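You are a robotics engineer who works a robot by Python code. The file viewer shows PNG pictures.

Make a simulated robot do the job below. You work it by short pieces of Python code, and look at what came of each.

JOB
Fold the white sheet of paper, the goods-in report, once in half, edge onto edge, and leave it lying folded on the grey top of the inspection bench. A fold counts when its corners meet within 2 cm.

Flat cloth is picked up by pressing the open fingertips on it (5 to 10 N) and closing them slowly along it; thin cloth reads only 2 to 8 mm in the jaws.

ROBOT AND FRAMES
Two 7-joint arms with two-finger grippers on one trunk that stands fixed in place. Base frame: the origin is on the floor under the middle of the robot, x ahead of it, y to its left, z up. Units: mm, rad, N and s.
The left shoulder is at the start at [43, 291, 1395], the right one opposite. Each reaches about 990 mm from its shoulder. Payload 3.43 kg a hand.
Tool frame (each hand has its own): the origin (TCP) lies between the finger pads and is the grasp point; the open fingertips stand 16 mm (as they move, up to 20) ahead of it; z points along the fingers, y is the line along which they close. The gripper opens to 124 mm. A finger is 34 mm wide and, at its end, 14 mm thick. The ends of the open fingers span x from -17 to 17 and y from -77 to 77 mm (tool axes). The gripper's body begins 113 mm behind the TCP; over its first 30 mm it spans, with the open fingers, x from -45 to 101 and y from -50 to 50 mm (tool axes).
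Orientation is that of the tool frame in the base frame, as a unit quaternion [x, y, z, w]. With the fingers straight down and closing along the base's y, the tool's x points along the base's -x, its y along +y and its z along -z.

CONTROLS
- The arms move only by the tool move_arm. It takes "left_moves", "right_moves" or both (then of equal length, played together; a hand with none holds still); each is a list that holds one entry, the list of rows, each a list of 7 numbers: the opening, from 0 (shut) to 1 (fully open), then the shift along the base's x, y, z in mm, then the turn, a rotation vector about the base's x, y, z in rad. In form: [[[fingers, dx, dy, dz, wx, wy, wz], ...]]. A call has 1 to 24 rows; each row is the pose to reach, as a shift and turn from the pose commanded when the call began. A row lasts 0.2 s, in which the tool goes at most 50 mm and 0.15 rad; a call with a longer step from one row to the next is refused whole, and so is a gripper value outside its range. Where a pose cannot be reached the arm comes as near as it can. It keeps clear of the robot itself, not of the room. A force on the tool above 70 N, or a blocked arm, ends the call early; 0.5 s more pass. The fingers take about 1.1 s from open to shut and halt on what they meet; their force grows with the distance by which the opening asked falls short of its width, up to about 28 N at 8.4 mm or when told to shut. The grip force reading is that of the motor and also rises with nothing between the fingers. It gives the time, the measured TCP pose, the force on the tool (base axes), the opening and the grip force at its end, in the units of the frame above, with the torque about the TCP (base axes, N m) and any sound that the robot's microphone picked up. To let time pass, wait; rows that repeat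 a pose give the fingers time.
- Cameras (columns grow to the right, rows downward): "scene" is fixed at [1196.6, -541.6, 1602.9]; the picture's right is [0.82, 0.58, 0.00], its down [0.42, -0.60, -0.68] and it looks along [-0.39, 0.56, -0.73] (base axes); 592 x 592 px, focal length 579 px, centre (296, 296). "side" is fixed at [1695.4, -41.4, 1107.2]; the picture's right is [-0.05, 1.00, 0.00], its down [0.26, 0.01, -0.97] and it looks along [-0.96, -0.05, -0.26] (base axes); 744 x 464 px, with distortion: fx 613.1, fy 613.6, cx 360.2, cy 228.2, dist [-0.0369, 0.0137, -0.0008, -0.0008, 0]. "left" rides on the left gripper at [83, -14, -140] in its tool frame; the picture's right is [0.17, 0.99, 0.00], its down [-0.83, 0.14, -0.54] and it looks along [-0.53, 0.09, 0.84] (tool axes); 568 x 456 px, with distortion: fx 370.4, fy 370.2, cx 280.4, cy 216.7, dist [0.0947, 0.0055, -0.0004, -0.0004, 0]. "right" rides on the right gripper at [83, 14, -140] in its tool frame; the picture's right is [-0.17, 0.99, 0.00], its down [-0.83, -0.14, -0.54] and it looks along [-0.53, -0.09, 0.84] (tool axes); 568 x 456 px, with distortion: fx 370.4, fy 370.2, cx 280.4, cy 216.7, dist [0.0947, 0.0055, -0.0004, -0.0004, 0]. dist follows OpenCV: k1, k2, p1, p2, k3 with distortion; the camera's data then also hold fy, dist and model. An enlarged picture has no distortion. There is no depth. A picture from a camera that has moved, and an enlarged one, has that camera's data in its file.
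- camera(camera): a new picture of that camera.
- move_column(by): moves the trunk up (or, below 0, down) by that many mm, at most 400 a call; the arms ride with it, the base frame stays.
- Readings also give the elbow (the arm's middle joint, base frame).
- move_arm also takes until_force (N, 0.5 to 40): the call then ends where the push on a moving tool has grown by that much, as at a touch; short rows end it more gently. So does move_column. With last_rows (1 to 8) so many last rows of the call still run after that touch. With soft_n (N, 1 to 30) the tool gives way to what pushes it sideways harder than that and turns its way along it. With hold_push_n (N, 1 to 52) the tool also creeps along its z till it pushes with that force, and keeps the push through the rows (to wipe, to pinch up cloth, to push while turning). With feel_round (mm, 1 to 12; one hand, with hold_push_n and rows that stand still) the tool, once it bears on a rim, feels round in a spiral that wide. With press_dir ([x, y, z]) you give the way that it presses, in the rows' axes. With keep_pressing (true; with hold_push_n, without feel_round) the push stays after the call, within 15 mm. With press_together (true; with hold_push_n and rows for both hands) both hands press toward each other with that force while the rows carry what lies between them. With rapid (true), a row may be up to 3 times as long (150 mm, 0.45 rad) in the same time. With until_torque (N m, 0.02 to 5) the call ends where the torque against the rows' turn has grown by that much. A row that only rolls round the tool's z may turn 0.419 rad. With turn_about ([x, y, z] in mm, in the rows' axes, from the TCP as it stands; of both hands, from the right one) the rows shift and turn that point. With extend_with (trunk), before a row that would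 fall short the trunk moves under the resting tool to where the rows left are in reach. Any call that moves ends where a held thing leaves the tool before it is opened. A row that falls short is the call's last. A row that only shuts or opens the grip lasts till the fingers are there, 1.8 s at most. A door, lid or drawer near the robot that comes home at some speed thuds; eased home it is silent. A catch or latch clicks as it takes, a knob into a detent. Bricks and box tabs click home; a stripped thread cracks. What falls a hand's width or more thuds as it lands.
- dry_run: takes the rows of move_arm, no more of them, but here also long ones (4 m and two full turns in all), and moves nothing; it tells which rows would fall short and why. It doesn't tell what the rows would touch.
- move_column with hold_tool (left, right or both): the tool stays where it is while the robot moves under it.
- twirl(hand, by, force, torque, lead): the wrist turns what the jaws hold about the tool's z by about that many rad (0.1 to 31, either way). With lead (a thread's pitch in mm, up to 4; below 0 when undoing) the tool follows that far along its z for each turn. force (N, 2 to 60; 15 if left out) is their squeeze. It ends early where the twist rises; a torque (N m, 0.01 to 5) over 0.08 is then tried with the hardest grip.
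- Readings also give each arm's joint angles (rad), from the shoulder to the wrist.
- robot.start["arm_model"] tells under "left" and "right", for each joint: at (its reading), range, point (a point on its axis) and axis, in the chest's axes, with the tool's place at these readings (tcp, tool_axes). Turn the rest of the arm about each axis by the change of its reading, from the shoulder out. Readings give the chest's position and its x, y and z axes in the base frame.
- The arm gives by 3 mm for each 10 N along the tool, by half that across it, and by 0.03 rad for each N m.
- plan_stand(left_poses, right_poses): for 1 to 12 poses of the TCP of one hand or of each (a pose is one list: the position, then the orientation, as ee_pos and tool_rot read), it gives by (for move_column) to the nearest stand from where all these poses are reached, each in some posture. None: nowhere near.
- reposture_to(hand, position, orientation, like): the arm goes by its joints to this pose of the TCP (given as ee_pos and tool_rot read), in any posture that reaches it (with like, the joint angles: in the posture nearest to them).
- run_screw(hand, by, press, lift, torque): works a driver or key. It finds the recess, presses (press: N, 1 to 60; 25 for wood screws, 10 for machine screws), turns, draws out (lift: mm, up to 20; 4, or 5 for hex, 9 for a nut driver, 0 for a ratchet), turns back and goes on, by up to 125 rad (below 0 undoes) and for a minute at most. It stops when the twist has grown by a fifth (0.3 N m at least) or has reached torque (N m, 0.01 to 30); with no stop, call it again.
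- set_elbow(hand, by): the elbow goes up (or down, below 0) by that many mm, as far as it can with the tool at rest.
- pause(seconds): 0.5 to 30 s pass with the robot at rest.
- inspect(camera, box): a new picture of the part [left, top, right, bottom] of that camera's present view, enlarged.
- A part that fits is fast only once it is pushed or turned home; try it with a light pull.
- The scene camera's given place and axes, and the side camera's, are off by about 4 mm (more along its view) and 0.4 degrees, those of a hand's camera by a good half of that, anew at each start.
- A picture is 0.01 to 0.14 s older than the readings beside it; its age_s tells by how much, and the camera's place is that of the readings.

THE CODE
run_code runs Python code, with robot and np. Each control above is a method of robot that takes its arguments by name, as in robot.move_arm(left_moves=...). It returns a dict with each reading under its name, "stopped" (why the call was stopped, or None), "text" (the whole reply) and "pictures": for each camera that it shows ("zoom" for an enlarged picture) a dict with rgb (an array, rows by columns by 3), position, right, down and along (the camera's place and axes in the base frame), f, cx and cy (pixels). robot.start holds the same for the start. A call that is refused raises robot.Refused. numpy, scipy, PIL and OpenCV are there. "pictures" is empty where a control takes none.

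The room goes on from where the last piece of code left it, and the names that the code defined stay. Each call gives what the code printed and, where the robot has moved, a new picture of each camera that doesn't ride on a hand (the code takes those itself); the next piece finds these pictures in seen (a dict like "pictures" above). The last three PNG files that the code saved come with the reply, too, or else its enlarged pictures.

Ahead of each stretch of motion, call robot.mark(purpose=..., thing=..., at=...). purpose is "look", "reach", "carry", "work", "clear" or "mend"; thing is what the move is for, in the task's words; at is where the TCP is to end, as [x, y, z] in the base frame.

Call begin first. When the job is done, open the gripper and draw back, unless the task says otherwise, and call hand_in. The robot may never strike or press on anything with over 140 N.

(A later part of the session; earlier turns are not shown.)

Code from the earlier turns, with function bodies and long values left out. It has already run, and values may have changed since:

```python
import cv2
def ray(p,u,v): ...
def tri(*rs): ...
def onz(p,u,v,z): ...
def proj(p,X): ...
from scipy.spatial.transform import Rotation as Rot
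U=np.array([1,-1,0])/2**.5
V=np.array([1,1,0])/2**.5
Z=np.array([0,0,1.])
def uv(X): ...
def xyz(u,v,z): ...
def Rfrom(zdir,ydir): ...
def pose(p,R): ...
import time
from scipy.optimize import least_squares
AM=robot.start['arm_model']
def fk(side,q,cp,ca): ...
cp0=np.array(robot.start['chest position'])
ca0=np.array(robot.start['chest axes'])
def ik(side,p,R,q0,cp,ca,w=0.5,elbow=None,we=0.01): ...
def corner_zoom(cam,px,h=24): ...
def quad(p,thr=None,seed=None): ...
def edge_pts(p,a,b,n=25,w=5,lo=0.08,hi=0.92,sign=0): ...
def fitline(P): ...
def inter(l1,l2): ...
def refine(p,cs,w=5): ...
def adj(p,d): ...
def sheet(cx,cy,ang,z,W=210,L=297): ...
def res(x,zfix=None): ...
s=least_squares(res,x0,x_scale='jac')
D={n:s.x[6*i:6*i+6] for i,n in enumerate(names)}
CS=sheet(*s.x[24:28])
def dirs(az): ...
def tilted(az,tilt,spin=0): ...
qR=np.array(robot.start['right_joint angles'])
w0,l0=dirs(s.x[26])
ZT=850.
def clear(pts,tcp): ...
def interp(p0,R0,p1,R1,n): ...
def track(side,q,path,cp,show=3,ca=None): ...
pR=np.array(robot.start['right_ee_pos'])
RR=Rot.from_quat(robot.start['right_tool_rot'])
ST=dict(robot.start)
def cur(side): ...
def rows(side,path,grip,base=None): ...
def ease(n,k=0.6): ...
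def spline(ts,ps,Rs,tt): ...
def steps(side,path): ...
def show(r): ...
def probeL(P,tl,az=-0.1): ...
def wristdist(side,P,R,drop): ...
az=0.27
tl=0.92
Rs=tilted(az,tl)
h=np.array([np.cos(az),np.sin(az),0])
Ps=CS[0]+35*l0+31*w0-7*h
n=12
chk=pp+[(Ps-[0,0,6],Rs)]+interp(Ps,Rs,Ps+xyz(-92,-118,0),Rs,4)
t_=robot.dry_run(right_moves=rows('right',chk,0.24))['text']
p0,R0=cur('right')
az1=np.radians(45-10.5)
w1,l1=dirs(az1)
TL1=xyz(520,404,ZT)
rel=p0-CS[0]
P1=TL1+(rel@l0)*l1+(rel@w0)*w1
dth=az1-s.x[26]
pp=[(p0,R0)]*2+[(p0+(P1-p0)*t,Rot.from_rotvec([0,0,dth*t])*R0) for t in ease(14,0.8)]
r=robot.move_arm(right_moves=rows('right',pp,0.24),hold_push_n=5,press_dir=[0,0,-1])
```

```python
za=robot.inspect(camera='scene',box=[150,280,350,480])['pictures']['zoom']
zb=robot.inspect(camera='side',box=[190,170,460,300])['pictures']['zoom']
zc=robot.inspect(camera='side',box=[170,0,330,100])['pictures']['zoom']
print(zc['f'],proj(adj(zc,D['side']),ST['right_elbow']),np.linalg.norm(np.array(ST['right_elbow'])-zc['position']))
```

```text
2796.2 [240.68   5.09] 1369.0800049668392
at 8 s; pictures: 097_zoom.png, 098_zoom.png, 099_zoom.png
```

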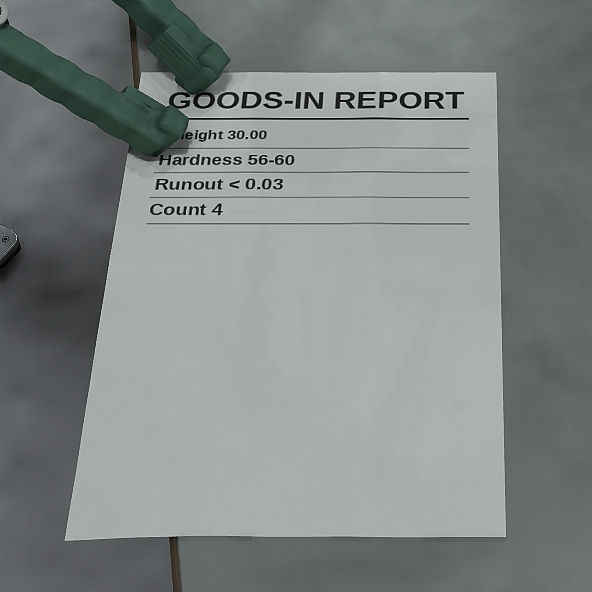

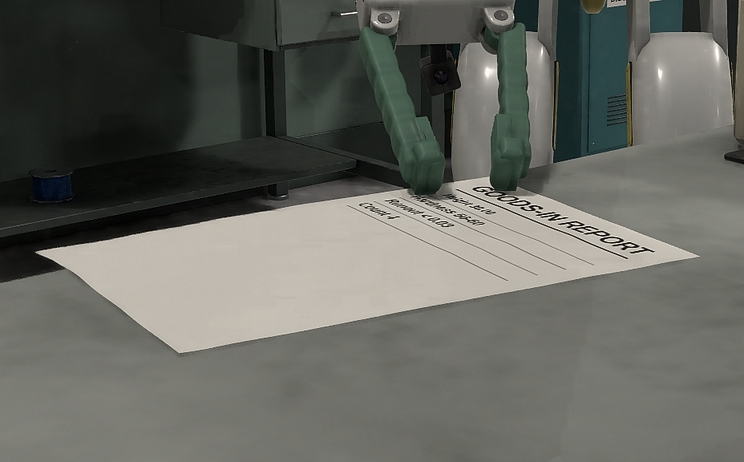

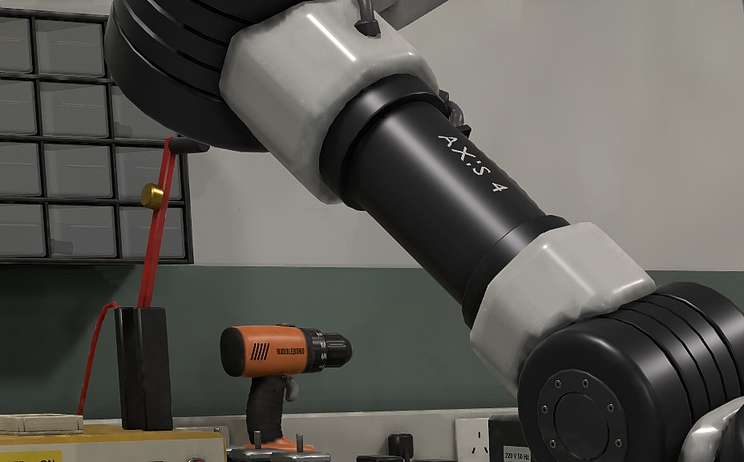

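```python
pa2=[(141,72),(496.5,72),(506,537),(64.5,541)];pb2=[(None),(699.5,256.5),(180,352.5),(35,252.5)]
for a,b in zip(pa2,pb2):
    print(uv(onz(adj(za,D['scene']),*a,851)),None if b is None else (lambda t:(uv(t[0]),np.round(t[1],1)))(tri(ray(adj(za,D['scene']),*a),ray(adj(zb,D['side']),*b))))
MM={s_:dict(p=np.array(AM[s_]['point']),a=np.array([np.array(a)/np.linalg.norm(a) for a in AM[s_]['axis']]),at=np.array(AM[s_]['at']),rg=np.array(AM[s_]['range']),tcp=np.array(AM[s_]['tcp']),ta=np.array(AM[s_]['tool_axes']).T) for s_ in AM}
for m in MM.values():m['K']=[np.array([[0,-a[2],a[1]],[a[2],0,-a[0]],[-a[1],a[0],0]]) for a in m['a']];m['K2']=[k@k for k in m['K']]
I3=np.eye(3)
def fkj(side,q,cp,ca):
    m=MM[side];R=np.array(ca).T.copy();t=np.array(cp,float);P=np.empty((7,3));Ax=np.empty((7,3));dq=q-m['at']
    for i in range(7):
        P[i]=R@m['p'][i]+t;Ax[i]=R@m['a'][i]
        R=R@(I3+np.sin(dq[i])*m['K'][i]+(1-np.cos(dq[i]))*m['K2'][i]);t=P[i]-R@m['p'][i]
    return R@m['tcp']+t,R@m['ta'],P,Ax
def ikm(side,p,Rm,q,cp,ca,it=4):
    rg=MM[side]['rg'];q=q.copy()
    for _ in range(it):
        t,R,P,Ax=fkj(side,q,cp,ca);E=Rm@R.T
        e=np.r_[p-t,100*np.array([E[2,1]-E[1,2],E[0,2]-E[2,0],E[1,0]-E[0,1]])]
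        J=np.r_[np.cross(Ax,t-P).T,200*Ax.T]
        dq=J.T@np.linalg.solve(J@J.T+25*np.eye(6),e)
        lock=((q+dq<rg[:,0])|(q+dq>rg[:,1]))
        if lock.any():
            d0=np.where(lock,np.clip(q+dq,rg[:,0],rg[:,1])-q,0);J2=J*(~lock)
            dq=d0+J2.T@np.linalg.solve(J2@J2.T+25*np.eye(6),e-J@d0)
        q=np.clip(q+dq,rg[:,0],rg[:,1])
    t,R,P,Ax=fkj(side,q,cp,ca)
    return q,np.linalg.norm(p-t)+100*np.linalg.norm(R-Rm),t,R,P
M_uv=np.array([U,V,Z])
def spheres(t,R,P):
    f=P[4]-P[3];u_=P[3]-P[1]
    c=[P[1]+.5*u_,P[1]+.75*u_,P[3],P[3]+.3*f,P[3]+.5*f,P[3]+.65*f,P[3]+.82*f,P[4],P[5],t-180*R[:,2],t-135*R[:,2],t-135*R[:,2]+85*R[:,0],t-70*R[:,2],t]
    return np.array(c),np.array([58,60,70,62,42,42,56,62,60,50,66,26,45,24.])
def boxd(S_,lo,hi):return np.linalg.norm(np.maximum(np.maximum(np.array(lo)-S_,S_-np.array(hi)),0),axis=1)
def cyld(S_,c,r,z0,z1):
    return np.hypot(np.maximum(np.hypot(S_[:,0]-c[0],S_[:,1]-c[1])-r,0),np.maximum(np.maximum(z0-S_[:,2],S_[:,2]-z1),0))
def gaps(t,R,P,top=1385):
    c,r_=spheres(t,R,P);S_=c@M_uv.T
    return np.array([(boxd(S_,[145,510,1205],[255,850,top-15])-15-r_).min(),(cyld(S_,(200,558),14,1090,1190)-r_).min(),(cyld(S_,(283,558),10,960,1034)-r_).min(),
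      min((cyld(S_,(200,558),90,950,976)-r_).min(),(cyld(S_,(200,558),45,950,1010)-r_).min()),(boxd(S_,[60,432,850],[342,950,956])-r_).min()])
def run(side,q,path,cp,ca=None,verbose=0,it=4):
    ca=ca0 if ca is None else ca;out=[]
    for i,(p,R) in enumerate(path):
        q,e,t,Rm,P=ikm(side,p,R.as_matrix(),q,cp,ca,it);g=gaps(t,Rm,P) if side=='left' else np.zeros(1)
        out.append((q,e,g,P))
        if verbose and (i%verbose==verbose-1 or i==len(path)-1):print(i,np.round(uv(p)),q,round(e,1),np.round(uv(P[3])),np.round(g))
    return out
# swivel family at the pin pose
cpd=cp0-[0,0,120]
for tl,az_ in[(0.45,-0.1),(0.55,-0.1),(0.55,-0.3),(0.65,-0.3)]:
    print(tl,az_);R=tilted(az_,tl);P_=xyz(550,503,873)
    for q3 in(-2.0,-1.6,-1.3,-1.0,-0.7,-0.4):
        def f(x):
            q=np.r_[x[:2],q3,x[2:]];t,Rm,_,_=fkj('left',q,cpd,ca0);return np.r_[t-P_,200*Rot.from_matrix(Rm@R.as_matrix().T).as_rotvec()]
        so=least_squares(f,[1.5,-0.1,0.9,-0.8,-0.3,2.3]);q=np.r_[so.x[:2],q3,so.x[2:]];t,Rm,P,_=fkj('left',q,cpd,ca0)
        print('  ',q,round(so.cost),np.round(uv(P[3])),np.round(gaps(t,Rm,P)))
```

```text
[519.87 404.4  851.  ] None
[557.46 611.47 851.  ] (array([557.9 , 611.25, 850.99]), array([0.4, 0.4]))
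[849.7  557.31 851.  ] (array([849.51, 557.4 , 851.41]), array([0.4, 0.4]))
[815.06 351.58 851.  ] (array([811.34, 350.81, 845.06]), array([0.4, 0.4]))
0.45 -0.1
   [ 1.79 -0.27 -2.    0.58 -0.97 -0.04  2.42] 0 [ 173.  396. 1234.] [ 29.  86. 160. 163.  78.]
   [ 1.69 -0.24 -1.6   0.5  -1.05 -0.35  2.13] 0 [ 167.  402. 1210.] [ 20.  76. 152. 154.  78.]
   [ 1.61 -0.22 -1.3   0.51 -1.04 -0.61  1.92] 0 [ 159.  409. 1190.] [ 12.  64. 132. 133.  78.]
   [ 1.51 -0.2  -1.    0.57 -0.98 -0.88  1.69] 0 [ 147.  414. 1160.] [ 16.  53. 107. 106.  78.]
   [ 1.35 -0.2  -0.7   0.71 -0.78 -1.16  1.34] 0 [ 131.  406. 1113.] [47. 57. 80. 74. 78.]
   [ 1.15 -0.4  -0.4   0.8   0.53 -1.29 -0.07] 0 [ 140.  320. 1069.] [140. 145. 142. 100.  78.]
0.55 -0.1
   [ 1.81 -0.19 -2.    0.8  -0.91 -0.21  2.52] 0 [ 158.  426. 1239.] [ -1.  64. 152. 156.  73.]
   [ 1.66 -0.14 -1.6   0.76 -0.99 -0.5   2.22] 0 [ 145.  436. 1198.] [-11.  49. 133. 130.  73.]
   [ 1.55 -0.12 -1.3   0.76 -0.98 -0.74  1.98] 0 [ 134.  438. 1164.] [ -2.  41. 111. 103.  73.]
   [ 1.41 -0.11 -1.    0.81 -0.89 -0.99  1.68] 0 [ 121.  431. 1123.] [30. 41. 85. 73. 73.]
   [ 1.21 -0.16 -0.7   0.93 -0.52 -1.24  1.12] 0 [ 104.  400. 1065.] [87. 69. 70. 48. 44.]
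   [ 1.08 -0.42 -0.4   0.9   0.67 -1.18 -0.22] 0 [ 131.  303. 1049.] [162. 165. 152. 106.  73.]
0.55 -0.3
   [ 1.82 -0.11 -2.    0.9  -0.81 -0.16  2.34] 0 [ 141.  454. 1244.] [-29.  39. 128. 139.  55.]
   [ 1.66 -0.06 -1.6   0.85 -0.93 -0.42  2.03] 0 [ 127.  462. 1196.] [-33.  22. 112. 119.  55.]
   [ 1.54 -0.05 -1.3   0.84 -0.96 -0.64  1.79] 0 [ 117.  459. 1160.] [-12.  19.  91.  91.  55.]
   [ 1.41 -0.06 -1.    0.86 -0.92 -0.87  1.53] 0 [ 108.  448. 1121.] [21. 24. 68. 63. 55.]
   [ 1.25 -0.11 -0.7   0.92 -0.74 -1.1   1.14] 0 [  98.  421. 1075.] [64. 46. 48. 43. 49.]
   [ 1.03 -0.31 -0.4   1.03  0.19 -1.27  0.02] 0 [ 104.  332. 1026.] [129. 135. 102.  67.  50.]
0.65 -0.3
   [ 1.81 -0.04 -2.    1.04 -0.72 -0.31  2.36] 0 [ 127.  472. 1240.] [-43.  23. 115. 126.  50.]
   [ 1.63  0.02 -1.6   1.01 -0.83 -0.54  2.03] 0 [ 107.  482. 1182.] [-32.   9.  91. 101.  50.]
   [ 1.48  0.03 -1.3   1.   -0.84 -0.73  1.77] 0 [  93.  476. 1137.] [ 4. 12. 69. 68. 50.]
   [ 1.32  0.   -1.    1.02 -0.77 -0.93  1.45] 0 [  82.  456. 1090.] [45. 27. 48. 40. 50.]
   [ 1.14 -0.07 -0.7   1.08 -0.52 -1.12  0.95] 0 [  72.  413. 1038.] [86. 70. 45. 25. 14.]
   [ 0.96 -0.32 -0.4   1.11  0.3  -1.18 -0.11] 0 [  91.  315. 1007.] [144. 146. 110.  77.  39.]
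at 8 s; pictures: none, as the robot has not moved
```

```python
qL=np.array(ST['left_joint angles']);pL,RL=cur('left');cpn=np.array(ST['chest position']);can=np.array(ST['chest axes']);print(cpn,can)
DROP=120;cpd=cp0-[0,0,DROP]
PIN=xyz(548,503,873)
def lpath(x,n=20):
    Re=tilted(x[12],x[13]);Pe=PIN+[0,0,DROP+35]
    return spline([0,0.33,0.66,1],[pL,x[0:3],x[6:9],Pe],[RL,Rot.from_rotvec(x[3:6])*RL,Rot.from_rotvec(x[9:12])*RL,Re],np.linspace(0,1,n+1)[1:]),Re
def lcost(x,vb=0):
    path,Re=lpath(x,15)
    o=run('left',qL,path,cp0,verbose=vb,it=3);q=o[-1][0]
    o2=run('left',q,[(PIN+[0,0,35],Re),(PIN,Re),(PIN+[0,0,70],Re)],cpd,verbose=vb,it=3)
    P=[(pL,RL)]+path
    c=sum(np.linalg.norm(P[i+1][0]-P[i][0])+120*(P[i+1][1]*P[i][1].inv()).magnitude() for i in range(len(path)))
    for i,(q,e,g,Pj) in enumerate(o+o2):
        need=np.array([min(35,5+8*i),30,30,30,30]) if i<15 else 38
        c+=0.5*(np.clip(need-g,0,None)**2).sum()+5*e+3000*max(0,-0.2-q[1])
    c+=sum(2*max(0,330-p[0]) for p,_ in path)+2000*max(0,x[13]-0.62)
    return c
def cma(f,x,sg,iters,lam=28,seed=0):
    rng=np.random.default_rng(seed);best=(f(x),x);n=len(x);Cv=np.diag(sg**2);t0=time.time()
    for it in range(iters):
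        X=rng.multivariate_normal(x,Cv,lam);F=np.array([f(a) for a in X]);i=np.argsort(F)[:lam//4]
        if F[i[0]]<best[0]:best=(F[i[0]],X[i[0]])
        d=X[i]-x;Cv=0.8*Cv+0.2*d.T@d/len(i);x=X[i].mean(0)
        if time.time()-t0>50:break
    return best,it
x=np.array([380,60,1050,0.3,-0.3,0, 520,-40,980,0.4,-0.6,0, -0.1,0.55])
sg=np.array([50,50,50,.3,.3,.3]*2+[.1,.05])
(bc,xb),it=cma(lcost,x,sg,200);print(bc,it,xb);lcost(xb,1)
```

```text
[  23.4    0.3 1399.7] [[ 0.96  0.   -0.29]
 [ 0.    1.   -0.  ]
 [ 0.29  0.    0.96]]
1764.4134038868165 38 [ 491.28   47.03 1148.7     0.19   -0.07   -0.29  535.44   14.35 1180.27    0.24   -0.19   -0.21   -0.05    0.45]
0 [ 273.  426. 1102.] [ 2.05  0.27 -1.73  1.75 -1.46  0.14  2.99] 0.0 [  38.  550. 1460.] [ 10.  84. 116. 116. 122.]
1 [ 285.  412. 1113.] [ 2.1   0.2  -1.76  1.73 -1.47  0.17  2.97] 0.0 [  58.  531. 1477.] [ 22. 109. 133. 134. 134.]
2 [ 296.  400. 1124.] [ 2.14  0.12 -1.79  1.7  -1.47  0.2   2.95] 0.0 [  76.  510. 1494.] [ 42. 133. 150. 152. 147.]
3 [ 306.  389. 1136.] [ 2.19  0.06 -1.81  1.67 -1.47  0.23  2.91] 0.0 [  91.  489. 1511.] [ 65. 152. 166. 170. 161.]
4 [ 315.  380. 1149.] [ 2.24 -0.   -1.84  1.65 -1.47  0.27  2.88] 0.0 [ 102.  468. 1527.] [ 83. 168. 182. 188. 176.]
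5 [ 322.  374. 1163.] [ 2.28 -0.03 -1.84  1.64 -1.47  0.28  2.91] 0.0 [ 106.  456. 1539.] [ 97. 179. 196. 204. 191.]
6 [ 329.  372. 1175.] [ 2.31 -0.06 -1.84  1.62 -1.47  0.29  2.92] 0.0 [ 109.  445. 1550.] [106. 188. 206. 218. 204.]
7 [ 338.  373. 1184.] [ 2.33 -0.08 -1.85  1.59 -1.47  0.3   2.93] 0.0 [ 112.  436. 1557.] [111. 193. 212. 227. 211.]
8 [ 351.  379. 1186.] [ 2.33 -0.11 -1.87  1.54 -1.47  0.29  2.92] 0.0 [ 118.  427. 1557.] [114. 196. 213. 231. 212.]
9 [ 371.  390. 1179.] [ 2.32 -0.14 -1.9   1.46 -1.45  0.26  2.89] 0.0 [ 126.  420. 1550.] [116. 201. 207. 228. 205.]
10 [ 397.  406. 1162.] [ 2.28 -0.13 -1.93  1.42 -1.38  0.19  2.89] 0.0 [ 128.  427. 1535.] [101. 202. 197. 221. 191.]
11 [ 430.  427. 1136.] [ 2.22 -0.13 -1.97  1.33 -1.3   0.12  2.87] 0.0 [ 135.  432. 1513.] [ 78. 202. 189. 213. 176.]
12 [ 467.  450. 1104.] [ 2.14 -0.15 -2.02  1.19 -1.19  0.07  2.82] 0.0 [ 145.  432. 1482.] [ 52. 204. 190. 211. 169.]
13 [ 507.  476. 1067.] [ 2.04 -0.2  -2.08  1.   -1.08  0.04  2.75] 0.0 [ 158.  424. 1444.] [ 29. 206. 195. 221. 174.]
14 [ 548.  503. 1028.] [ 1.91 -0.28 -2.16  0.71 -0.95  0.08  2.65] 0.0 [ 174.  399. 1394.] [ 29. 175. 192. 213. 163.]
0 [548. 503. 908.] [ 1.91 -0.28 -2.16  0.71 -0.95  0.08  2.65] 0.0 [ 174.  399. 1274.] [ 26.  99. 164. 168.  87.]
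1 [548. 503. 873.] [ 1.84 -0.3  -2.2   0.64 -0.91  0.08  2.63] 0.0 [ 177.  390. 1248.] [ 35.  96. 162. 163.  81.]
2 [548. 503. 943.] [ 1.98 -0.26 -2.13  0.75 -0.99  0.1   2.66] 0.0 [ 171.  404. 1298.] [ 21. 109. 166. 177. 102.]
at 8 s; pictures: none, as the robot has not moved
```

```python
def stages(x):
    P1=x[0:3];R1=Rot.from_rotvec(x[3:6])*RL;qw=x[6:13];Re=tilted(x[13],x[14])
    return P1,R1,qw,Re
def lcost2(x,vb=0):
    P1,R1,qw,Re=stages(x);rg=MM['left']['rg']
    o=run('left',qL,interp(pL,RL,P1,R1,4),cp0,verbose=vb,it=3);q1=o[-1][0]
    c=np.linalg.norm(P1-pL)+100*np.linalg.norm(x[3:6])
    for i,(q,e,g,Pj) in enumerate(o):c+=0.5*(np.clip(np.array([min(35,5+8*i),30,30,30,30])-g,0,None)**2).sum()+5*e
    c+=3000*np.clip(np.maximum(rg[:,0]+0.05-qw,qw-rg[:,1]+0.05),0,None).sum()+100*np.linalg.norm(qw-q1)
    last=P1
    for t_ in np.linspace(0,1,11)[1:]:
        t,Rm,P,_=fkj('left',q1+(qw-q1)*t_,cp0,ca0);g=gaps(t,Rm,P)
        if vb:print('J',np.round(uv(t)),np.round(t),np.round(uv(P[3])),np.round(g))
        c+=np.linalg.norm(t-last)+0.5*(np.clip(38-g,0,None)**2).sum()+2*max(0,330-t[0]);last=t
    for dz in(60,DROP):
        t,Rm,P,_=fkj('left',qw,cp0-[0,0,dz],ca0);g=gaps(t,Rm,P);c+=0.5*(np.clip(38-g,0,None)**2).sum()
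    c+=5*max(0,930-t[2])
    if vb:print('down',np.round(g),qw)
    Rw=Rot.from_matrix(Rm);c+=np.linalg.norm(PIN+[0,0,35]-t)+100*(Re*Rw.inv()).magnitude()
    o=run('left',qw,interp(t,Rw,PIN+[0,0,35],Re,4)+[(PIN,Re),(PIN+[0,0,70],Re)],cpd,verbose=vb,it=3)
    for q,e,g,Pj in o:c+=0.5*(np.clip(42-g,0,None)**2).sum()+5*e+3000*max(0,-0.17-q[1])
    return c+2000*max(0,x[14]-0.6)+2000*max(0,x[13]-0.05)
x=np.array([350,120,1070,0,0,0, 1.0,0.1,-0.8,1.7,-0.8,-1.2,1.2, -0.15,0.55])
sg=np.array([25,25,25,.15,.15,.15]+[.15]*7+[.08,.04])
(bc,xb),it=cma(lcost2,x,sg,200,lam=32);print(bc,it,xb)
```

```text
1407.9528667863563 47 [ 384.75   28.31 1051.76   -0.39   -0.66   -0.86    0.76    0.05   -1.18    2.24   -0.91   -1.64    1.9    -0.31    0.53]
at 8 s; pictures: none, as the robot has not moved
```

```python
(bc,xb),it=cma(lcost2,xb,sg*0.4,200,lam=32,seed=1);print(bc,it,xb);lcost2(xb,1)
```

```text
1220.6935999526424 47 [ 384.41   -7.11 1075.51   -0.5    -0.77   -0.76    0.67    0.24   -1.06    2.43   -0.98   -1.6     2.29   -0.26    0.54]
0 [ 265.  397. 1088.] [ 1.88  0.41 -1.55  2.04 -1.46 -0.17  3.  ] 0.1 [  -5.  582. 1399.] [  4.  91. 137. 115. 112.]
1 [ 269.  354. 1084.] [ 1.81  0.45 -1.55  2.25 -1.35 -0.43  2.93] 0.0 [ -18.  587. 1375.] [ 26. 126. 177. 141. 126.]
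2 [ 273.  310. 1080.] [ 1.68  0.49 -1.56  2.38 -1.19 -0.72  2.67] 0.0 [ -39.  590. 1329.] [ 52. 161. 215. 174. 149.]
3 [ 277.  267. 1076.] [ 1.35  0.61 -1.46  2.43 -0.78 -0.91  1.92] 0.8 [-108.  579. 1233.] [ 75. 162. 242. 193. 177.]
J [ 280.  257. 1073.] [ 379.  -16. 1073.] [-103.  567. 1211.] [ 82. 165. 251. 199. 186.]
J [ 282.  247. 1072.] [ 374.  -25. 1072.] [ -99.  553. 1189.] [ 90. 170. 261. 206. 192.]
J [ 284.  239. 1072.] [ 370.  -32. 1072.] [ -97.  537. 1167.] [100. 176. 270. 211. 193.]
J [ 286.  232. 1072.] [ 366.  -38. 1072.] [ -96.  520. 1146.] [110. 184. 278. 199. 176.]
J [ 286.  226. 1072.] [ 362.  -43. 1072.] [ -96.  501. 1126.] [120. 193. 286. 190. 161.]
J [ 286.  222. 1072.] [ 359.  -45. 1072.] [ -98.  481. 1108.] [131. 202. 294. 184. 149.]
J [ 285.  219. 1071.] [ 356.  -47. 1071.] [-100.  460. 1090.] [142. 213. 299. 183. 139.]
J [ 283.  218. 1071.] [ 354.  -46. 1071.] [-104.  438. 1074.] [154. 224. 302. 186. 132.]
J [ 279.  218. 1069.] [ 351.  -43. 1069.] [-109.  414. 1059.] [165. 234. 305. 194. 128.]
J [ 274.  219. 1067.] [ 349.  -39. 1067.] [-114.  390. 1046.] [177. 245. 306. 205. 131.]
down [202. 244. 295. 179.  83.] [ 0.67  0.24 -1.06  2.43 -0.98 -1.6   2.29]
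0 [343. 290. 937.] [ 0.44 -0.02 -0.6   2.22 -0.8  -1.52  1.44] 2.3 [-99. 275. 898.] [171. 191. 214. 137.  99.]
1 [411. 361. 927.] [ 0.6  -0.17 -0.43  1.92 -0.75 -1.55  1.13] 0.1 [-22. 278. 923.] [126. 128. 149.  88.  45.]
2 [480. 432. 918.] [ 0.87 -0.17 -0.42  1.54 -0.74 -1.49  1.05] 0.0 [ 42. 342. 974.] [73. 87. 82. 61. 24.]
3 [548. 503. 908.] [ 1.2  -0.17 -0.53  1.01 -0.65 -1.3   0.96] 0.0 [ 102.  400. 1063.] [58. 63. 64. 51. 42.]
4 [548. 503. 873.] [ 1.18 -0.15 -0.6   0.96 -0.59 -1.21  0.96] 0.0 [  96.  402. 1057.] [78. 65. 52. 40. 35.]
5 [548. 503. 943.] [ 1.22 -0.19 -0.45  1.04 -0.72 -1.38  0.98] 0.0 [ 111.  397. 1072.] [40. 63. 80. 64. 51.]
at 8 s; pictures: none, as the robot has not moved
```

```python
def lpath3(x,n=20):
    Re=tilted(x[18],x[19]);Pe=PIN+[0,0,DROP+35]
    return spline([0,0.2,0.42,0.7,1],[pL,x[0:3],x[6:9],x[12:15],Pe],[RL]+[Rot.from_rotvec(x[k:k+3])*RL for k in(3,9,15)]+[Re],np.linspace(0,1,n+1)[1:]),Re
g00=gaps(*fkj('left',qL,cp0,ca0)[:3]);print(g00)
def lcost3(x,vb=0):
    path,Re=lpath3(x,16)
    o=run('left',qL,path,cp0,verbose=vb,it=3);q=o[-1][0]
    o2=run('left',q,[(PIN+[0,0,35],Re),(PIN,Re),(PIN+[0,0,60],Re)],cpd,verbose=vb,it=2)
    P=[(pL,RL)]+path
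    c=sum(np.linalg.norm(P[i+1][0]-P[i][0])+130*(P[i+1][1]*P[i][1].inv()).magnitude() for i in range(len(path)))
    ql=qL
    for i,(q,e,g,Pj) in enumerate(o+o2):
        need=np.array([min(40,g00[0]+9*(i+1)),35,35,35,35]) if i<16 else 38
        c+=0.7*(np.clip(need-g,0,None)**2).sum()+8*e+3000*max(0,-0.17-q[1])+30*np.linalg.norm(q-ql)+300*max(0,q[3]-2.35);ql=q
    return c+2000*max(0,x[19]-0.6)+2000*max(0,x[18]-0.05)
x=np.array([430,70,1090,-0.1,-0.2,-0.15, 395,0,1070,-0.5,-0.77,-0.76, 530,-40,1030,-0.1,-0.7,-0.5, -0.2,0.54])
sg=np.array([20,20,20,.15,.15,.15]*3+[.06,.03])
(bc,x3),it=cma(lcost3,x,sg,200,lam=28);print(bc,it,x3)
```

```text
[-10.69  57.89  99.6   94.71 109.85]
1078.8883574117385 34 [ 438.65   49.53 1072.91   -0.26   -0.51   -0.6   437.86    1.51 1049.06   -0.62   -0.71   -0.22  482.44  -48.66 1008.79   -0.34   -0.92   -0.24   -0.03
    0.59]
at 8 s; pictures: none, as the robot has not moved
```

```python
(bc,x3),it=cma(lcost3,x3,sg*0.5,200,lam=28,seed=2);print(bc,it,x3);lcost3(x3,1)
```

```text
983.7477765848955 41 [ 460.44   54.72 1060.53   -0.29   -0.63   -0.49  434.05   -6.46 1025.47   -0.6    -0.79   -0.25  512.64  -28.31 1010.6    -0.28   -0.83   -0.05    0.03
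    0.61]
0 [ 270.  416. 1082.] [ 1.88  0.41 -1.57  1.99 -1.46 -0.18  2.99] 0.0 [  -4.  581. 1401.] [ -4.  77. 117. 102. 103.]
1 [ 278.  392. 1073.] [ 1.82  0.46 -1.59  2.17 -1.35 -0.44  2.92] 0.0 [ -21.  588. 1378.] [ 10.  98. 136. 110.  99.]
2 [ 285.  369. 1063.] [ 1.7   0.52 -1.61  2.28 -1.18 -0.74  2.67] 0.0 [ -48.  595. 1337.] [ 27. 118. 157. 122. 100.]
3 [ 292.  346. 1052.] [ 1.58  0.56 -1.6   2.3  -0.99 -0.89  2.5 ] 0.0 [ -68.  593. 1296.] [ 37. 137. 174. 136. 105.]
4 [ 299.  326. 1041.] [ 1.43  0.6  -1.59  2.3  -0.72 -1.    2.25] 0.0 [ -95.  584. 1251.] [ 52. 135. 188. 141. 112.]
5 [ 306.  310. 1032.] [ 1.24  0.64 -1.58  2.29 -0.27 -1.03  1.83] 0.0 [-132.  566. 1201.] [ 78. 149. 199. 144. 120.]
6 [ 314.  301. 1023.] [ 1.12  0.62 -1.61  2.26  0.07 -1.03  1.54] 0.0 [-142.  546. 1168.] [111. 175. 205. 144. 124.]
7 [ 325.  299. 1017.] [ 1.11  0.54 -1.62  2.23  0.15 -1.15  1.47] 0.0 [-119.  533. 1155.] [116. 181. 211. 152. 122.]
8 [ 338.  305. 1013.] [ 1.12  0.48 -1.62  2.18  0.17 -1.25  1.47] 0.0 [ -96.  524. 1150.] [115. 177. 211. 156. 115.]
9 [ 356.  318. 1011.] [ 1.09  0.42 -1.54  2.12  0.1  -1.33  1.49] 0.0 [ -80.  510. 1140.] [110. 169. 203. 156. 103.]
10 [ 377.  338. 1010.] [ 1.05  0.36 -1.44  2.04  0.04 -1.39  1.46] 0.0 [ -66.  491. 1127.] [102. 159. 192. 153.  90.]
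11 [ 405.  363. 1012.] [ 0.92  0.25 -1.17  1.93 -0.1  -1.42  1.33] 0.0 [ -59.  448. 1094.] [102. 150. 177. 139.  84.]
12 [ 436.  394. 1015.] [ 0.89  0.13 -0.98  1.79 -0.19 -1.45  1.21] 0.0 [ -30.  414. 1085.] [ 93. 134. 163. 129.  88.]
13 [ 472.  428. 1018.] [ 0.93  0.02 -0.86  1.6  -0.24 -1.46  1.13] 0.0 [  10.  398. 1097.] [ 72. 120. 158. 123.  84.]
14 [ 509.  465. 1023.] [ 1.03 -0.07 -0.79  1.37 -0.26 -1.44  1.08] 0.0 [  54.  393. 1127.] [ 52. 102. 163. 130. 106.]
15 [ 548.  503. 1028.] [ 1.18 -0.17 -0.74  1.06 -0.26 -1.38  1.03] 0.0 [ 102.  391. 1176.] [ 36.  84. 171. 150. 148.]
0 [548. 503. 908.] [ 1.18 -0.17 -0.74  1.06 -0.26 -1.38  1.03] 0.0 [ 102.  391. 1056.] [96. 86. 97. 54. 38.]
1 [548. 503. 873.] [ 1.17 -0.16 -0.79  1.   -0.23 -1.3   1.05] 0.0 [  98.  390. 1050.] [110.  90.  91.  46.  33.]
2 [548. 503. 933.] [ 1.2  -0.18 -0.7   1.09 -0.29 -1.43  1.03] 0.1 [ 106.  392. 1061.] [ 84.  84. 104.  62.  42.]
at 8 s; pictures: none, as the robot has not moved
```

```python
from scipy.optimize import minimize
def elastica(xe,ze,th0,Leg=62.,L=280.,n=40,the=None):
    ds=L/n
    def pos(th):return np.cumsum(np.cos(th))*ds,np.cumsum(np.sin(th))*ds
    def E(th):
        x,z=pos(th);k=np.diff(np.r_[0,th]);e=0.5*(k**2).sum()/ds+(z.sum()*ds)/Leg**3
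        e+=2e-3*(np.minimum(z,0)**2).sum()+2e-3*((x[-1]-xe)**2+(z[-1]-ze)**2)
        g=np.zeros(n);g+=k/ds;g[:-1]-=k[1:]/ds
        dz=ds/Leg**3+4e-3*np.minimum(z,0);dz[-1]+=4e-3*(z[-1]-ze);dx=4e-3*(x[-1]-xe)
        g+=np.cos(th)*ds*np.cumsum(dz[::-1])[::-1]-np.sin(th)*ds*dx
        if the is not None:e+=5*(th[-1]-the)**2;g[-1]+=10*(th[-1]-the)
        return e*100,g*100
    so=minimize(E,th0,jac=True,method='L-BFGS-B',options=dict(maxiter=3000,ftol=1e-13,gtol=1e-8));x,z=pos(so.x)
    return so.x,x,z,(4e-3*(xe-x[-1])*Leg**3/L,4e-3*(ze-z[-1])*Leg**3/L)
import matplotlib;matplotlib.use('Agg');import matplotlib.pyplot as plt
fig,ax=plt.subplots(figsize=(9,6));th=np.linspace(0,0.05,40)
arcpts=[(279.5,10),(277,28),(270,52),(257,80),(237,106),(210,126),(180,137),(150,139),(120,132),(92,118),(68,100),(48,79),(33,58),(23,40),(19,25)]
for xe,ze in arcpts:
    th,x_,z_,F=elastica(xe,ze,th);ax.plot(x_,z_);print(xe,ze,round(np.degrees(th[-1])),'rmin',round(7/np.abs(np.diff(th)).max()),np.round(F,2),'xmax',round(x_.max()),'zmax',round(z_.max()))
ax.set_aspect('equal');fig.savefig('el.png',dpi=70)
```

```text
Traceback (most recent call last):
  File "code27", line 16, in <module>
    import matplotlib;matplotlib.use('Agg');import matplotlib.pyplot as plt
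    ^^^^^^^^^^^^^^^^^
ModuleNotFoundError: No module named 'matplotlib'
at 8 s; pictures: none, as the robot has not moved
```

```python
img=np.full((400,700,3),255,np.uint8);th=np.linspace(0,0.05,40)
arcpts=[(279.5,10),(277,28),(270,52),(257,80),(237,106),(210,126),(180,137),(150,139),(120,132),(92,118),(68,100),(48,79),(33,58),(23,40),(19,25)]
for xe,ze in arcpts:
    th,x_,z_,F=elastica(xe,ze,th);cv2.polylines(img,[np.c_[50+2*np.r_[0,x_],370-2*np.r_[0,z_]].astype(np.int32)],False,(0,0,0),1,cv2.LINE_AA)
    print(xe,ze,round(np.degrees(th[-1])),'rmin',round(7/np.abs(np.diff(th)).max()),np.round(F,2),'xmax',round(x_.max()),'zmax',round(z_.max()))
cv2.imwrite('el.png',img)
```

```text
279.5 10 11 rmin 363 [0.74 0.27] xmax 279 zmax 10
277 28 19 rmin 383 [1.22 0.52] xmax 277 zmax 28
270 52 30 rmin 270 [0.8 0.6] xmax 270 zmax 52
257 80 43 rmin 196 [0.51 0.63] xmax 257 zmax 80
237 106 58 rmin 138 [0.25 0.6 ] xmax 237 zmax 106
210 126 75 rmin 97 [0.04 0.51] xmax 210 zmax 126
180 137 92 rmin 72 [-0.09  0.41] xmax 181 zmax 137
150 139 108 rmin 57 [-0.17  0.31] xmax 166 zmax 139
120 132 126 rmin 46 [-0.2   0.19] xmax 160 zmax 132
92 118 145 rmin 39 [-0.21  0.09] xmax 155 zmax 118
68 100 162 rmin 34 [-0.18  0.02] xmax 150 zmax 100
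48 79 178 rmin 30 [-0.14 -0.03] xmax 144 zmax 79
33 58 193 rmin 28 [-0.1  -0.05] xmax 139 zmax 67
23 40 204 rmin 27 [-0.06 -0.06] xmax 133 zmax 62
19 25 213 rmin 26 [-0.03 -0.06] xmax 130 zmax 59
at 8 s; pictures: el.png
```

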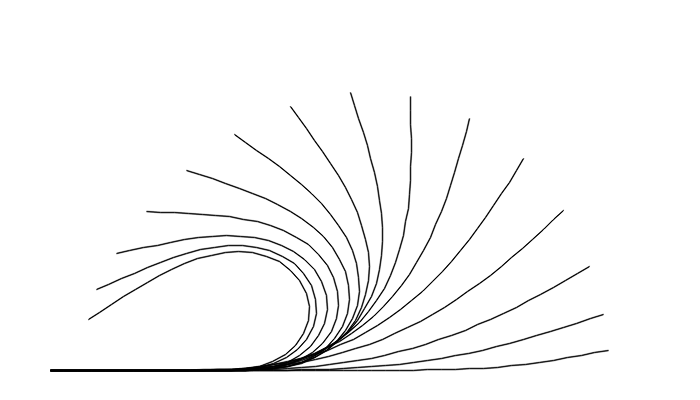

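```python
def headgap(t,R,P,top):
    f=P[4]-P[3];k=np.array([0,.15,.3,.38,.45,.52,.6,.68,.76,.84,1]);r_=np.array([70,64,62,45,40,40,40,42,54,56,62.])
    S_=np.r_[P[3]+k[:,None]*f,[P[5],t-180*R[:,2],t-135*R[:,2]]]@M_uv.T
    return (boxd(S_,[147,512,1205],[253,850,top-17])-17-np.r_[r_,60,50,60]).min()
tops=(1410,1380,1340)
h00=np.array([headgap(*fkj('left',qL,cp0,ca0)[:3],tp) for tp in tops]);print(h00)
def lpath4(x,n=20,tt=None):
    Re=tilted(x[24],x[25]);Pe=PIN+[0,0,DROP+35]
    return spline([0,0.13,0.28,0.46,0.72,1],[pL]+[x[k:k+3] for k in(0,6,12,18)]+[Pe],[RL]+[Rot.from_rotvec(x[k:k+3])*RL for k in(3,9,15,21)]+[Re],np.linspace(0,1,n+1)[1:] if tt is None else tt),Re
def lcost4(x,vb=0):
    path,Re=lpath4(x,18)
    q=qL;o=[];c=0
    for i,(p,R) in enumerate(path):
        q,e,t,Rm,P=ikm('left',p,R.as_matrix(),q,cp0,ca0,2);g=gaps(t,Rm,P);o.append((q,e,g,P))
        if i<6:
            hg=np.array([headgap(t,Rm,P,tp) for tp in tops]);c+=2*(np.clip(np.minimum(h00+7*(i+1),35)-hg,0,None)**2).sum()
            if vb:print('   head',hg)
        if vb:print(i,np.round(uv(p)),q,round(e,1),np.round(uv(P[3])),np.round(g))
    o2=run('left',q,[(PIN+[0,0,35],Re),(PIN,Re),(PIN+[0,0,60],Re)],cpd,verbose=vb,it=2)
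    P=[(pL,RL)]+path
    c+=sum(np.linalg.norm(P[i+1][0]-P[i][0])+130*(P[i+1][1]*P[i][1].inv()).magnitude() for i in range(len(path)))
    ql=qL
    for i,(q,e,g,Pj) in enumerate(o+o2):
        need=np.array([-99 if i<4 else 38,35,35,35,35])
        c+=0.7*(np.clip(need-g,0,None)**2).sum()+8*e+3000*max(0,-0.17-q[1])+30*np.linalg.norm(q-ql)+300*max(0,q[3]-2.35);ql=q
    return c+2000*max(0,x[25]-0.6)+2000*max(0,x[24]-0.05)
x=np.array([450,75,1095,0,-0.12,-0.1, 440,30,1070,-0.3,-0.6,-0.45, 434,-6,1030,-0.6,-0.79,-0.25, 512,-28,1010,-0.28,-0.83,-0.05, 0.0,0.59])
sg4=np.array([12,12,12,.08,.08,.08]*4+[.04,.02])
(bc,x4),it=cma(lcost4,x,sg4,200,lam=32);print(bc,it,x4)
```

```text
[-18.97  -4.5   -4.5 ]
1040.3854567595959 34 [ 455.95   70.17 1100.65   -0.15   -0.21   -0.31  435.09   40.5  1066.73   -0.45   -0.59   -0.46  450.63   15.07 1035.95   -0.51   -0.84   -0.43  508.22
  -38.62 1005.98   -0.23   -0.89   -0.24    0.01    0.6 ]
at 8 s; pictures: none, as the robot has not moved
```

```python
(bc,x4),it=cma(lcost4,x4,sg4*0.6,36,lam=32,seed=3);print(bc,it,x4);lcost4(x4,1)
TL=onz(adj(za,D['scene']),141,72,850);TR=onz(adj(za,D['scene']),496.5,72,851);BR=onz(adj(za,D['scene']),506,537,851);BL=xyz(811.3,350.8,845)
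l1=(BR-TR)*[1,1,0];l1/=np.linalg.norm(l1);w1=np.cross(Z,l1);print(uv(l1),uv(w1))
qR=np.array(ST['right_joint angles']);pR,RR=cur('right')
angs=[11,19,30,43,58,75,92,108,126,145,162,177,189,197,200]
for opt,yd in[(1,-Z),(2,Z)]:
    Rg=Rfrom(w1,yd);Pg=BL-18*l1+17*w1;Pg[2]=848
    print('option',opt)
    pp=spline([0,0.15,1],[pR,pR+[0,-8,30],Pg-62*w1+[0,0,DROP]],[RR,RR,Rg],ease(20,0.5))
    o=run('right',qR,pp,cp0,verbose=5);print(robot.dry_run(right_moves=rows('right',pp,0.3))['text'][:200])
    arc=[(Pg,Rg)]+[(Pg+(xe-279)*l1+(ze+2)*Z,Rot.from_rotvec(-w1*np.radians(a))*Rg) for (xe,ze),a in zip(arcpts,angs)]
    run('right',o[-1][0],arc,cpd,verbose=3,it=6)
```

```text
987.9341557230272 32 [ 458.6    61.13 1095.3    -0.29   -0.36   -0.41  449.02   42.03 1073.26   -0.4    -0.67   -0.43  457.97   18.66 1036.28   -0.44   -0.88   -0.46  512.45
  -38.03 1024.03   -0.2    -0.89   -0.27    0.04    0.61]
   head [-9.16 10.99 30.83]
0 [ 271.  405. 1095.] [ 1.94  0.41 -1.6   1.99 -1.4  -0.08  2.97] 0.1 [  -5.  580. 1421.] [  6.  85. 132. 119. 118.]
   head [ 1.01  9.75 34.36]
1 [ 279.  375. 1096.] [ 1.89  0.47 -1.59  2.15 -1.28 -0.27  2.86] 0.2 [ -27.  592. 1403.] [ 12. 104. 160. 138. 127.]
   head [15.37 16.92 32.18]
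2 [ 284.  357. 1092.] [ 1.84  0.51 -1.6   2.25 -1.2  -0.45  2.8 ] 0.1 [ -39.  596. 1384.] [ 19. 118. 176. 149. 132.]
   head [28.   28.   32.56]
3 [ 286.  350. 1085.] [ 1.77  0.53 -1.62  2.31 -1.13 -0.65  2.75] 0.1 [ -49.  598. 1359.] [ 30. 128. 181. 149. 129.]
   head [40.08 40.08 40.08]
4 [ 288.  347. 1074.] [ 1.65  0.59 -1.62  2.35 -0.98 -0.84  2.55] 0.7 [ -74.  600. 1321.] [ 38. 133. 180. 145. 121.]
   head [46.45 46.45 46.45]
5 [ 292.  345. 1061.] [ 1.54  0.63 -1.62  2.34 -0.8  -0.94  2.31] 0.5 [ -96.  597. 1287.] [ 46. 137. 177. 140. 112.]
6 [ 299.  343. 1049.] [ 1.4   0.67 -1.61  2.32 -0.52 -1.01  1.96] 0.9 [-123.  589. 1249.] [ 55. 132. 175. 132. 105.]
7 [ 308.  339. 1039.] [ 1.26  0.68 -1.61  2.29 -0.16 -1.03  1.56] 0.5 [-143.  574. 1212.] [ 72. 144. 175. 128. 101.]
8 [ 319.  333. 1031.] [ 1.22  0.62 -1.63  2.25 -0.03 -1.1   1.44] 0.1 [-129.  562. 1194.] [ 86. 154. 181. 133. 101.]
9 [ 332.  327. 1027.] [ 1.22  0.54 -1.64  2.22 -0.   -1.2   1.43] 0.0 [-104.  550. 1183.] [ 87. 156. 190. 143. 103.]
10 [ 348.  323. 1024.] [ 1.2   0.47 -1.61  2.17 -0.03 -1.29  1.45] 0.0 [ -80.  536. 1172.] [ 88. 154. 197. 153. 104.]
11 [ 367.  326. 1024.] [ 1.16  0.4  -1.53  2.1  -0.09 -1.36  1.46] 0.1 [ -62.  517. 1156.] [ 85. 149. 200. 161. 105.]
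12 [ 390.  336. 1024.] [ 1.11  0.33 -1.44  2.02 -0.14 -1.41  1.43] 0.2 [ -47.  497. 1142.] [ 78. 141. 198. 153. 103.]
13 [ 417.  357. 1025.] [ 0.97  0.23 -1.18  1.91 -0.24 -1.44  1.3 ] 1.5 [ -40.  451. 1105.] [ 92. 146. 189. 138. 101.]
14 [ 447.  386. 1025.] [ 0.94  0.11 -1.01  1.77 -0.29 -1.47  1.21] 0.5 [ -14.  419. 1096.] [ 88. 135. 178. 129.  89.]
15 [ 479.  421. 1026.] [ 0.97  0.01 -0.89  1.59 -0.32 -1.47  1.15] 0.3 [  20.  402. 1106.] [ 72. 121. 171. 127.  88.]
16 [ 513.  461. 1027.] [ 1.06 -0.08 -0.8   1.35 -0.32 -1.45  1.11] 0.3 [  60.  395. 1133.] [ 50.  99. 167. 131. 111.]
17 [ 548.  503. 1028.] [ 1.19 -0.17 -0.73  1.05 -0.3  -1.38  1.08] 0.5 [ 103.  393. 1179.] [ 33.  82. 172. 152. 149.]
0 [548. 503. 908.] [ 1.19 -0.17 -0.73  1.04 -0.3  -1.38  1.08] 0.0 [ 103.  393. 1059.] [93. 84. 97. 55. 40.]
1 [548. 503. 873.] [ 1.18 -0.16 -0.79  0.98 -0.27 -1.3   1.09] 0.0 [ 100.  391. 1053.] [106.  87.  90.  47.  36.]
2 [548. 503. 933.] [ 1.21 -0.18 -0.69  1.08 -0.33 -1.43  1.07] 0.1 [ 107.  393. 1064.] [ 81.  82. 104.  63.  45.]
[ 0.98 -0.18  0.  ] [ 0.18  0.98 -0.  ]
option 1
4 [564. 415. 906.] [ 1.52  0.4  -2.03  1.48 -0.02 -0.83  1.83] 0.0 [ 563.  -24. 1257.] [0.]
9 [623. 385. 946.] [ 1.66  0.37 -2.56  1.46  0.69 -0.87  1.14] 0.0 [ 571.  -13. 1295.] [0.]
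14 [725. 337. 963.] [ 1.48  0.5  -2.56  1.01  1.06 -0.36  0.54] 0.0 [ 575.  -76. 1238.] [0.]
19 [785. 310. 968.] [ 1.15  0.41 -2.07  0.25  1.1   0.33  0.47] 5.7 [ 513.  -79. 1144.] [0.]
every row is in reach
2 [795. 371. 878.] [ 1.19  0.24 -1.66  0.07  0.83  0.67 -0.1 ] 0.0 [ 488.  -12. 1032.] [0.]
5 [755. 378. 956.] [ 1.43  0.4  -2.57  0.03  1.32 -1.45  0.65] 663.6 [ 555.  -48. 1099.] [0.]
8 [670. 394. 989.] [ 1.66  0.67 -2.24  1.43  0.83 -0.19 -1.95] 0.0 [ 608. -116. 1189.] [0.]
11 [589. 409. 950.] [ 1.66  0.5  -2.45  1.49  1.04 -0.41 -2.95] 0.0 [ 591.  -58. 1178.] [0.]
14 [545. 417. 890.] [ 1.28  0.2  -2.57  0.6   1.3  -0.21 -3.  ] 81.7 [ 493.   -4. 1043.] [0.]
15 [541. 418. 875.] [ 1.48  0.33 -2.57  0.98  1.19 -0.24 -3.  ] 110.4 [ 547.  -17. 1111.] [0.]
option 2
4 [564. 415. 906.] [ 1.51  0.42 -1.99  1.48 -0.03 -0.79  1.88] 0.0 [ 565.  -31. 1254.] [0.]
9 [623. 385. 946.] [ 1.42  0.67 -1.89  1.47  0.25 -0.33  2.13] 0.0 [ 589. -126. 1246.] [0.]
14 [725. 337. 963.] [ 1.21  0.71 -1.68  1.1   0.5   0.24  2.62] 0.0 [ 570. -164. 1200.] [0.]
19 [785. 310. 968.] [ 1.08  0.59 -1.43  0.71  0.6   0.58  2.95] 0.0 [ 538. -138. 1158.] [0.]
every row is in reach
2 [795. 371. 878.] [ 1.21  0.37 -1.76  0.33  0.82  0.51  3.  ] 0.0 [ 519.  -48. 1045.] [0.]
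5 [755. 378. 956.] [ 1.64  0.55 -2.51  1.    1.   -0.12  2.44] 0.0 [ 595.  -77. 1175.] [0.]
8 [670. 394. 989.] [ 1.79  0.56 -2.56  1.4   1.   -0.32  1.35] 0.0 [ 605.  -74. 1224.] [0.]
11 [589. 409. 950.] [ 1.7   0.45 -2.57  1.48  1.1  -0.47  0.24] 0.0 [ 587.  -40. 1190.] [0.]
14 [545. 417. 890.] [ 1.55  0.34 -2.57  1.36  1.18 -0.51 -0.41] 0.0 [ 558.  -14. 1135.] [0.]
15 [541. 418. 875.] [ 1.52  0.32 -2.57  1.31  1.19 -0.51 -0.45] 0.0 [ 550.  -12. 1122.] [0.]
at 8 s; pictures: scene, side
```

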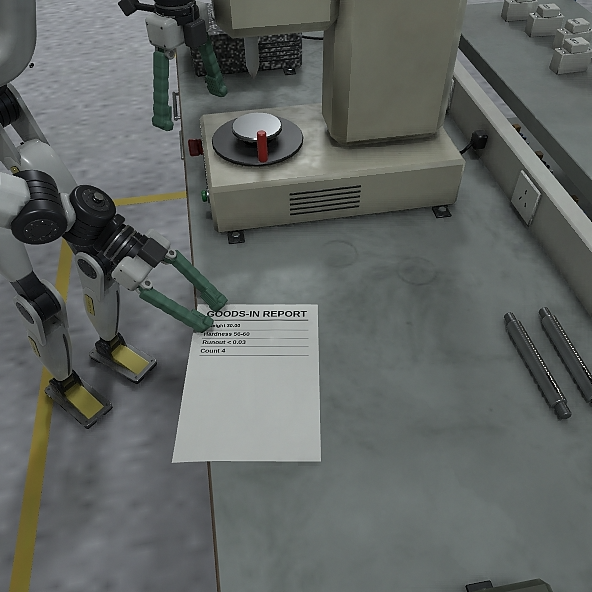

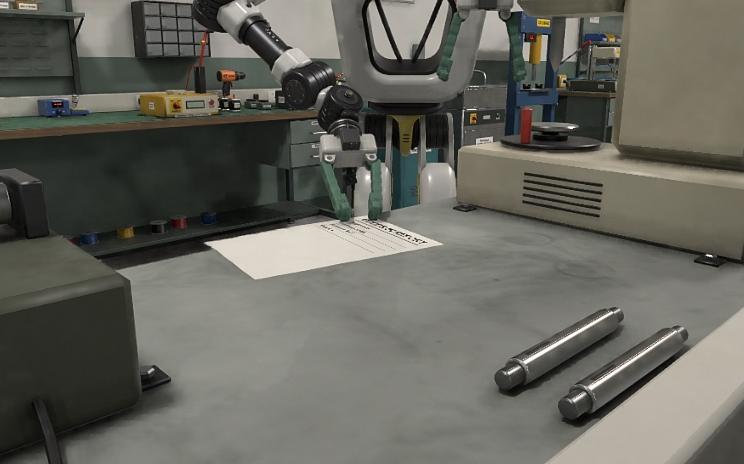

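```python
DROP=145;cpd=cp0-[0,0,DROP]
qL=np.array(ST['left_joint angles']);pL,RL=cur('left')
n=17;tt=ease(n,0.5)
wp=[pL,np.array([458,62,1097.]),np.array([450,40,1082.]),np.array([458,16,1066.]),np.array([478,-6,1062.])]
wr=[RL]+[Rot.from_rotvec(v)*RL for v in([-0.27,-0.34,-0.38],[-0.4,-0.67,-0.43],[-0.44,-0.86,-0.45],[-0.36,-0.92,-0.38])]
pathL=spline([0,0.34,0.6,0.82,1],wp,wr,tt)
q=qL
for i,(p,R) in enumerate(pathL):
    q,e,t,Rm,P=ikm('left',p,R.as_matrix(),q,cp0,ca0,4)
    print(i,np.round(uv(p)),q,round(e,1),np.round(uv(P[3])),np.round(gaps(t,Rm,P)),np.round([headgap(t,Rm,P,tp) for tp in tops]))
qLa=q;elA=P[3]
Re=tilted(0.0,0.6);pm=pathL[-1][0]-[0,0,DROP]
pathB=spline([0,0.45,1],[pm,xyz(425,375,915),PIN+[0,0,8]],[pathL[-1][1],Rot.from_rotvec([-0.14,-0.85,-0.2])*RL,Re],ease(12,0.5))
run('left',q,pathB+[(PIN+[0,0,70],Re)],cpd,verbose=2)
Rg=Rfrom(w1,Z);Pg=BL-18*l1+17*w1;Pg[2]=848
pathR=spline([0,0.16,1],[pR,pR+[-3,-10,30],Pg-64*w1+[0,0,DROP]],[RR,Rot.from_rotvec((Rg*RR.inv()).as_rotvec()*0.06)*RR,Rg],tt)
o=run('right',qR,pathR,cp0,verbose=4)
run('right',o[-1][0],interp(Pg-64*w1,Rg,Pg,Rg,4),cpd,verbose=2)
print(steps('left',pathL),steps('right',pathR))
mL=rows('left',pathL,np.clip(1-np.arange(1,n+1)/9,0,1));mR=rows('right',pathR,[0.24]*4+list(np.linspace(0.24,0.3,4))[1:]+[0.3]*(n-7))
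print(robot.dry_run(left_moves=mL,right_moves=mR)['text'])
print(robot.dry_run(left_moves=rows('left',pathL[1::2]+[pathL[-1]]+[(p+[0,0,DROP],R) for p,R in pathB]+[(PIN+[0,0,70+DROP],Re)],0))['text'])
```

```text
0 [ 263.  433. 1093.] [ 2.    0.36 -1.69  1.82 -1.44  0.08  3.  ] 0.0 [  11.  570. 1442.] [ -3.  64. 107. 102. 113.] [-15.   3.   3.]
1 [ 265.  424. 1094.] [ 1.99  0.37 -1.67  1.87 -1.43  0.04  3.  ] 0.0 [   7.  573. 1438.] [  6.  71. 114. 108. 114.] [-13.  10.  12.]
2 [ 268.  414. 1095.] [ 1.99  0.39 -1.66  1.93 -1.4  -0.01  3.  ] 0.0 [   2.  575. 1436.] [ 10.  79. 124. 114. 116.] [-9. 14. 22.]
3 [ 271.  402. 1096.] [ 1.98  0.4  -1.65  2.   -1.36 -0.07  2.99] 0.0 [  -4.  579. 1433.] [ 12.  88. 135. 121. 120.] [-4. 16. 34.]
4 [ 274.  389. 1098.] [ 1.97  0.43 -1.64  2.07 -1.32 -0.14  2.96] 0.0 [ -11.  583. 1428.] [ 14.  97. 148. 130. 124.] [ 3. 17. 46.]
5 [ 278.  375. 1098.] [ 1.94  0.45 -1.63  2.14 -1.26 -0.24  2.91] 0.0 [ -21.  588. 1420.] [ 17. 106. 160. 139. 129.] [ 5. 16. 42.]
6 [ 281.  364. 1096.] [ 1.91  0.49 -1.64  2.22 -1.2  -0.36  2.85] 0.0 [ -32.  593. 1407.] [ 19. 114. 170. 146. 132.] [11. 17. 38.]
7 [ 284.  356. 1092.] [ 1.86  0.51 -1.65  2.29 -1.15 -0.53  2.82] 0.0 [ -40.  597. 1389.] [ 26. 122. 177. 150. 132.] [22. 23. 36.]
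8 [ 287.  350. 1086.] [ 1.78  0.54 -1.66  2.34 -1.06 -0.71  2.72] 0.0 [ -54.  600. 1363.] [ 33. 129. 181. 151. 130.] [32. 32. 36.]
9 [ 292.  345. 1080.] [ 1.68  0.58 -1.66  2.35 -0.92 -0.87  2.54] 0.0 [ -71.  601. 1329.] [ 40. 136. 184. 152. 127.] [41. 41. 41.]
10 [ 299.  340. 1073.] [ 1.58  0.61 -1.66  2.35 -0.76 -0.97  2.32] 0.0 [ -86.  598. 1298.] [ 46. 143. 185. 151. 125.] [48. 48. 48.]
11 [ 307.  336. 1068.] [ 1.47  0.64 -1.64  2.33 -0.52 -1.04  2.02] 0.0 [-105.  592. 1264.] [ 56. 138. 185. 149. 123.] [57. 57. 57.]
12 [ 316.  335. 1065.] [ 1.4   0.63 -1.64  2.31 -0.35 -1.08  1.82] 0.0 [-111.  585. 1244.] [ 62. 138. 186. 150. 122.] [63. 63. 63.]
13 [ 324.  334. 1063.] [ 1.39  0.6  -1.65  2.29 -0.32 -1.13  1.81] 0.0 [-100.  580. 1238.] [ 61. 139. 187. 152. 122.] [63. 63. 63.]
14 [ 331.  334. 1063.] [ 1.38  0.57 -1.65  2.28 -0.31 -1.17  1.8 ] 0.0 [ -90.  576. 1234.] [ 61. 137. 189. 155. 121.] [62. 62. 62.]
15 [ 337.  334. 1062.] [ 1.38  0.55 -1.65  2.26 -0.29 -1.2   1.79] 0.0 [ -83.  572. 1231.] [ 61. 136. 190. 157. 121.] [61. 61. 61.]
16 [ 342.  334. 1062.] [ 1.38  0.53 -1.66  2.25 -0.27 -1.22  1.78] 0.0 [ -75.  569. 1229.] [ 61. 135. 191. 159. 121.] [60. 60. 60.]
1 [359. 340. 918.] [ 1.23  0.44 -1.37  2.18 -0.72 -1.28  1.99] 0.0 [ -62.  539. 1040.] [107. 125. 173.  85.  54.]
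3 [389. 352. 918.] [ 1.02  0.23 -1.01  2.04 -1.18 -1.4   2.07] 0.0 [-29. 465. 976.] [113. 123. 165.  61.   0.]
5 [435. 383. 913.] [ 1.02  0.06 -0.88  1.79 -1.25 -1.48  2.02] 0.0 [ 18. 426. 976.] [102. 116. 138.  43. -23.]
7 [487. 434. 901.] [ 1.18 -0.   -0.88  1.46 -1.16 -1.37  1.97] 0.0 [  62.  436. 1021.] [79. 76. 99. 30. -5.]
9 [525. 477. 889.] [ 1.32 -0.06 -0.93  1.14 -1.02 -1.23  1.88] 0.0 [  96.  440. 1066.] [66. 47. 84. 43. 40.]
11 [548. 503. 881.] [ 1.4  -0.12 -0.95  0.9  -0.92 -1.13  1.79] 0.0 [ 120.  431. 1097.] [48. 45. 87. 59. 71.]
12 [548. 503. 943.] [ 1.45 -0.15 -0.79  0.92 -1.11 -1.25  1.84] 0.0 [ 132.  429. 1118.] [ 23.  45. 103.  78.  92.]
3 [561. 413. 902.] [ 1.49  0.43 -2.    1.48  0.02 -0.76  1.89] 0.0 [ 566.  -37. 1250.] [0.]
7 [609. 385. 945.] [ 1.43  0.66 -1.91  1.51  0.25 -0.38  2.1 ] 0.0 [ 589. -122. 1248.] [0.]
11 [707. 341. 976.] [ 1.26  0.75 -1.74  1.23  0.47  0.14  2.55] 0.0 [ 580. -173. 1219.] [0.]
15 [774. 312. 991.] [ 1.14  0.69 -1.54  0.92  0.58  0.44  2.9 ] 0.0 [ 559. -164. 1184.] [0.]
16 [785. 308. 993.] [ 1.12  0.67 -1.5   0.85  0.6   0.49  2.96] 0.0 [ 555. -159. 1177.] [0.]
1 [791. 339. 848.] [ 1.14  0.57 -1.47  0.72  0.57  0.53  2.96] 0.0 [ 546. -122. 1026.] [0.]
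3 [797. 371. 848.] [ 1.17  0.44 -1.43  0.52  0.53  0.61  2.96] 0.0 [ 531.  -75. 1021.] [0.]
(np.float64(13.928902581771888), 0.12194361993871912) (np.float64(28.952636673442342), 0.1568171274860342)
every row is in reach
every row is in reach
at 8 s; pictures: scene, side
```

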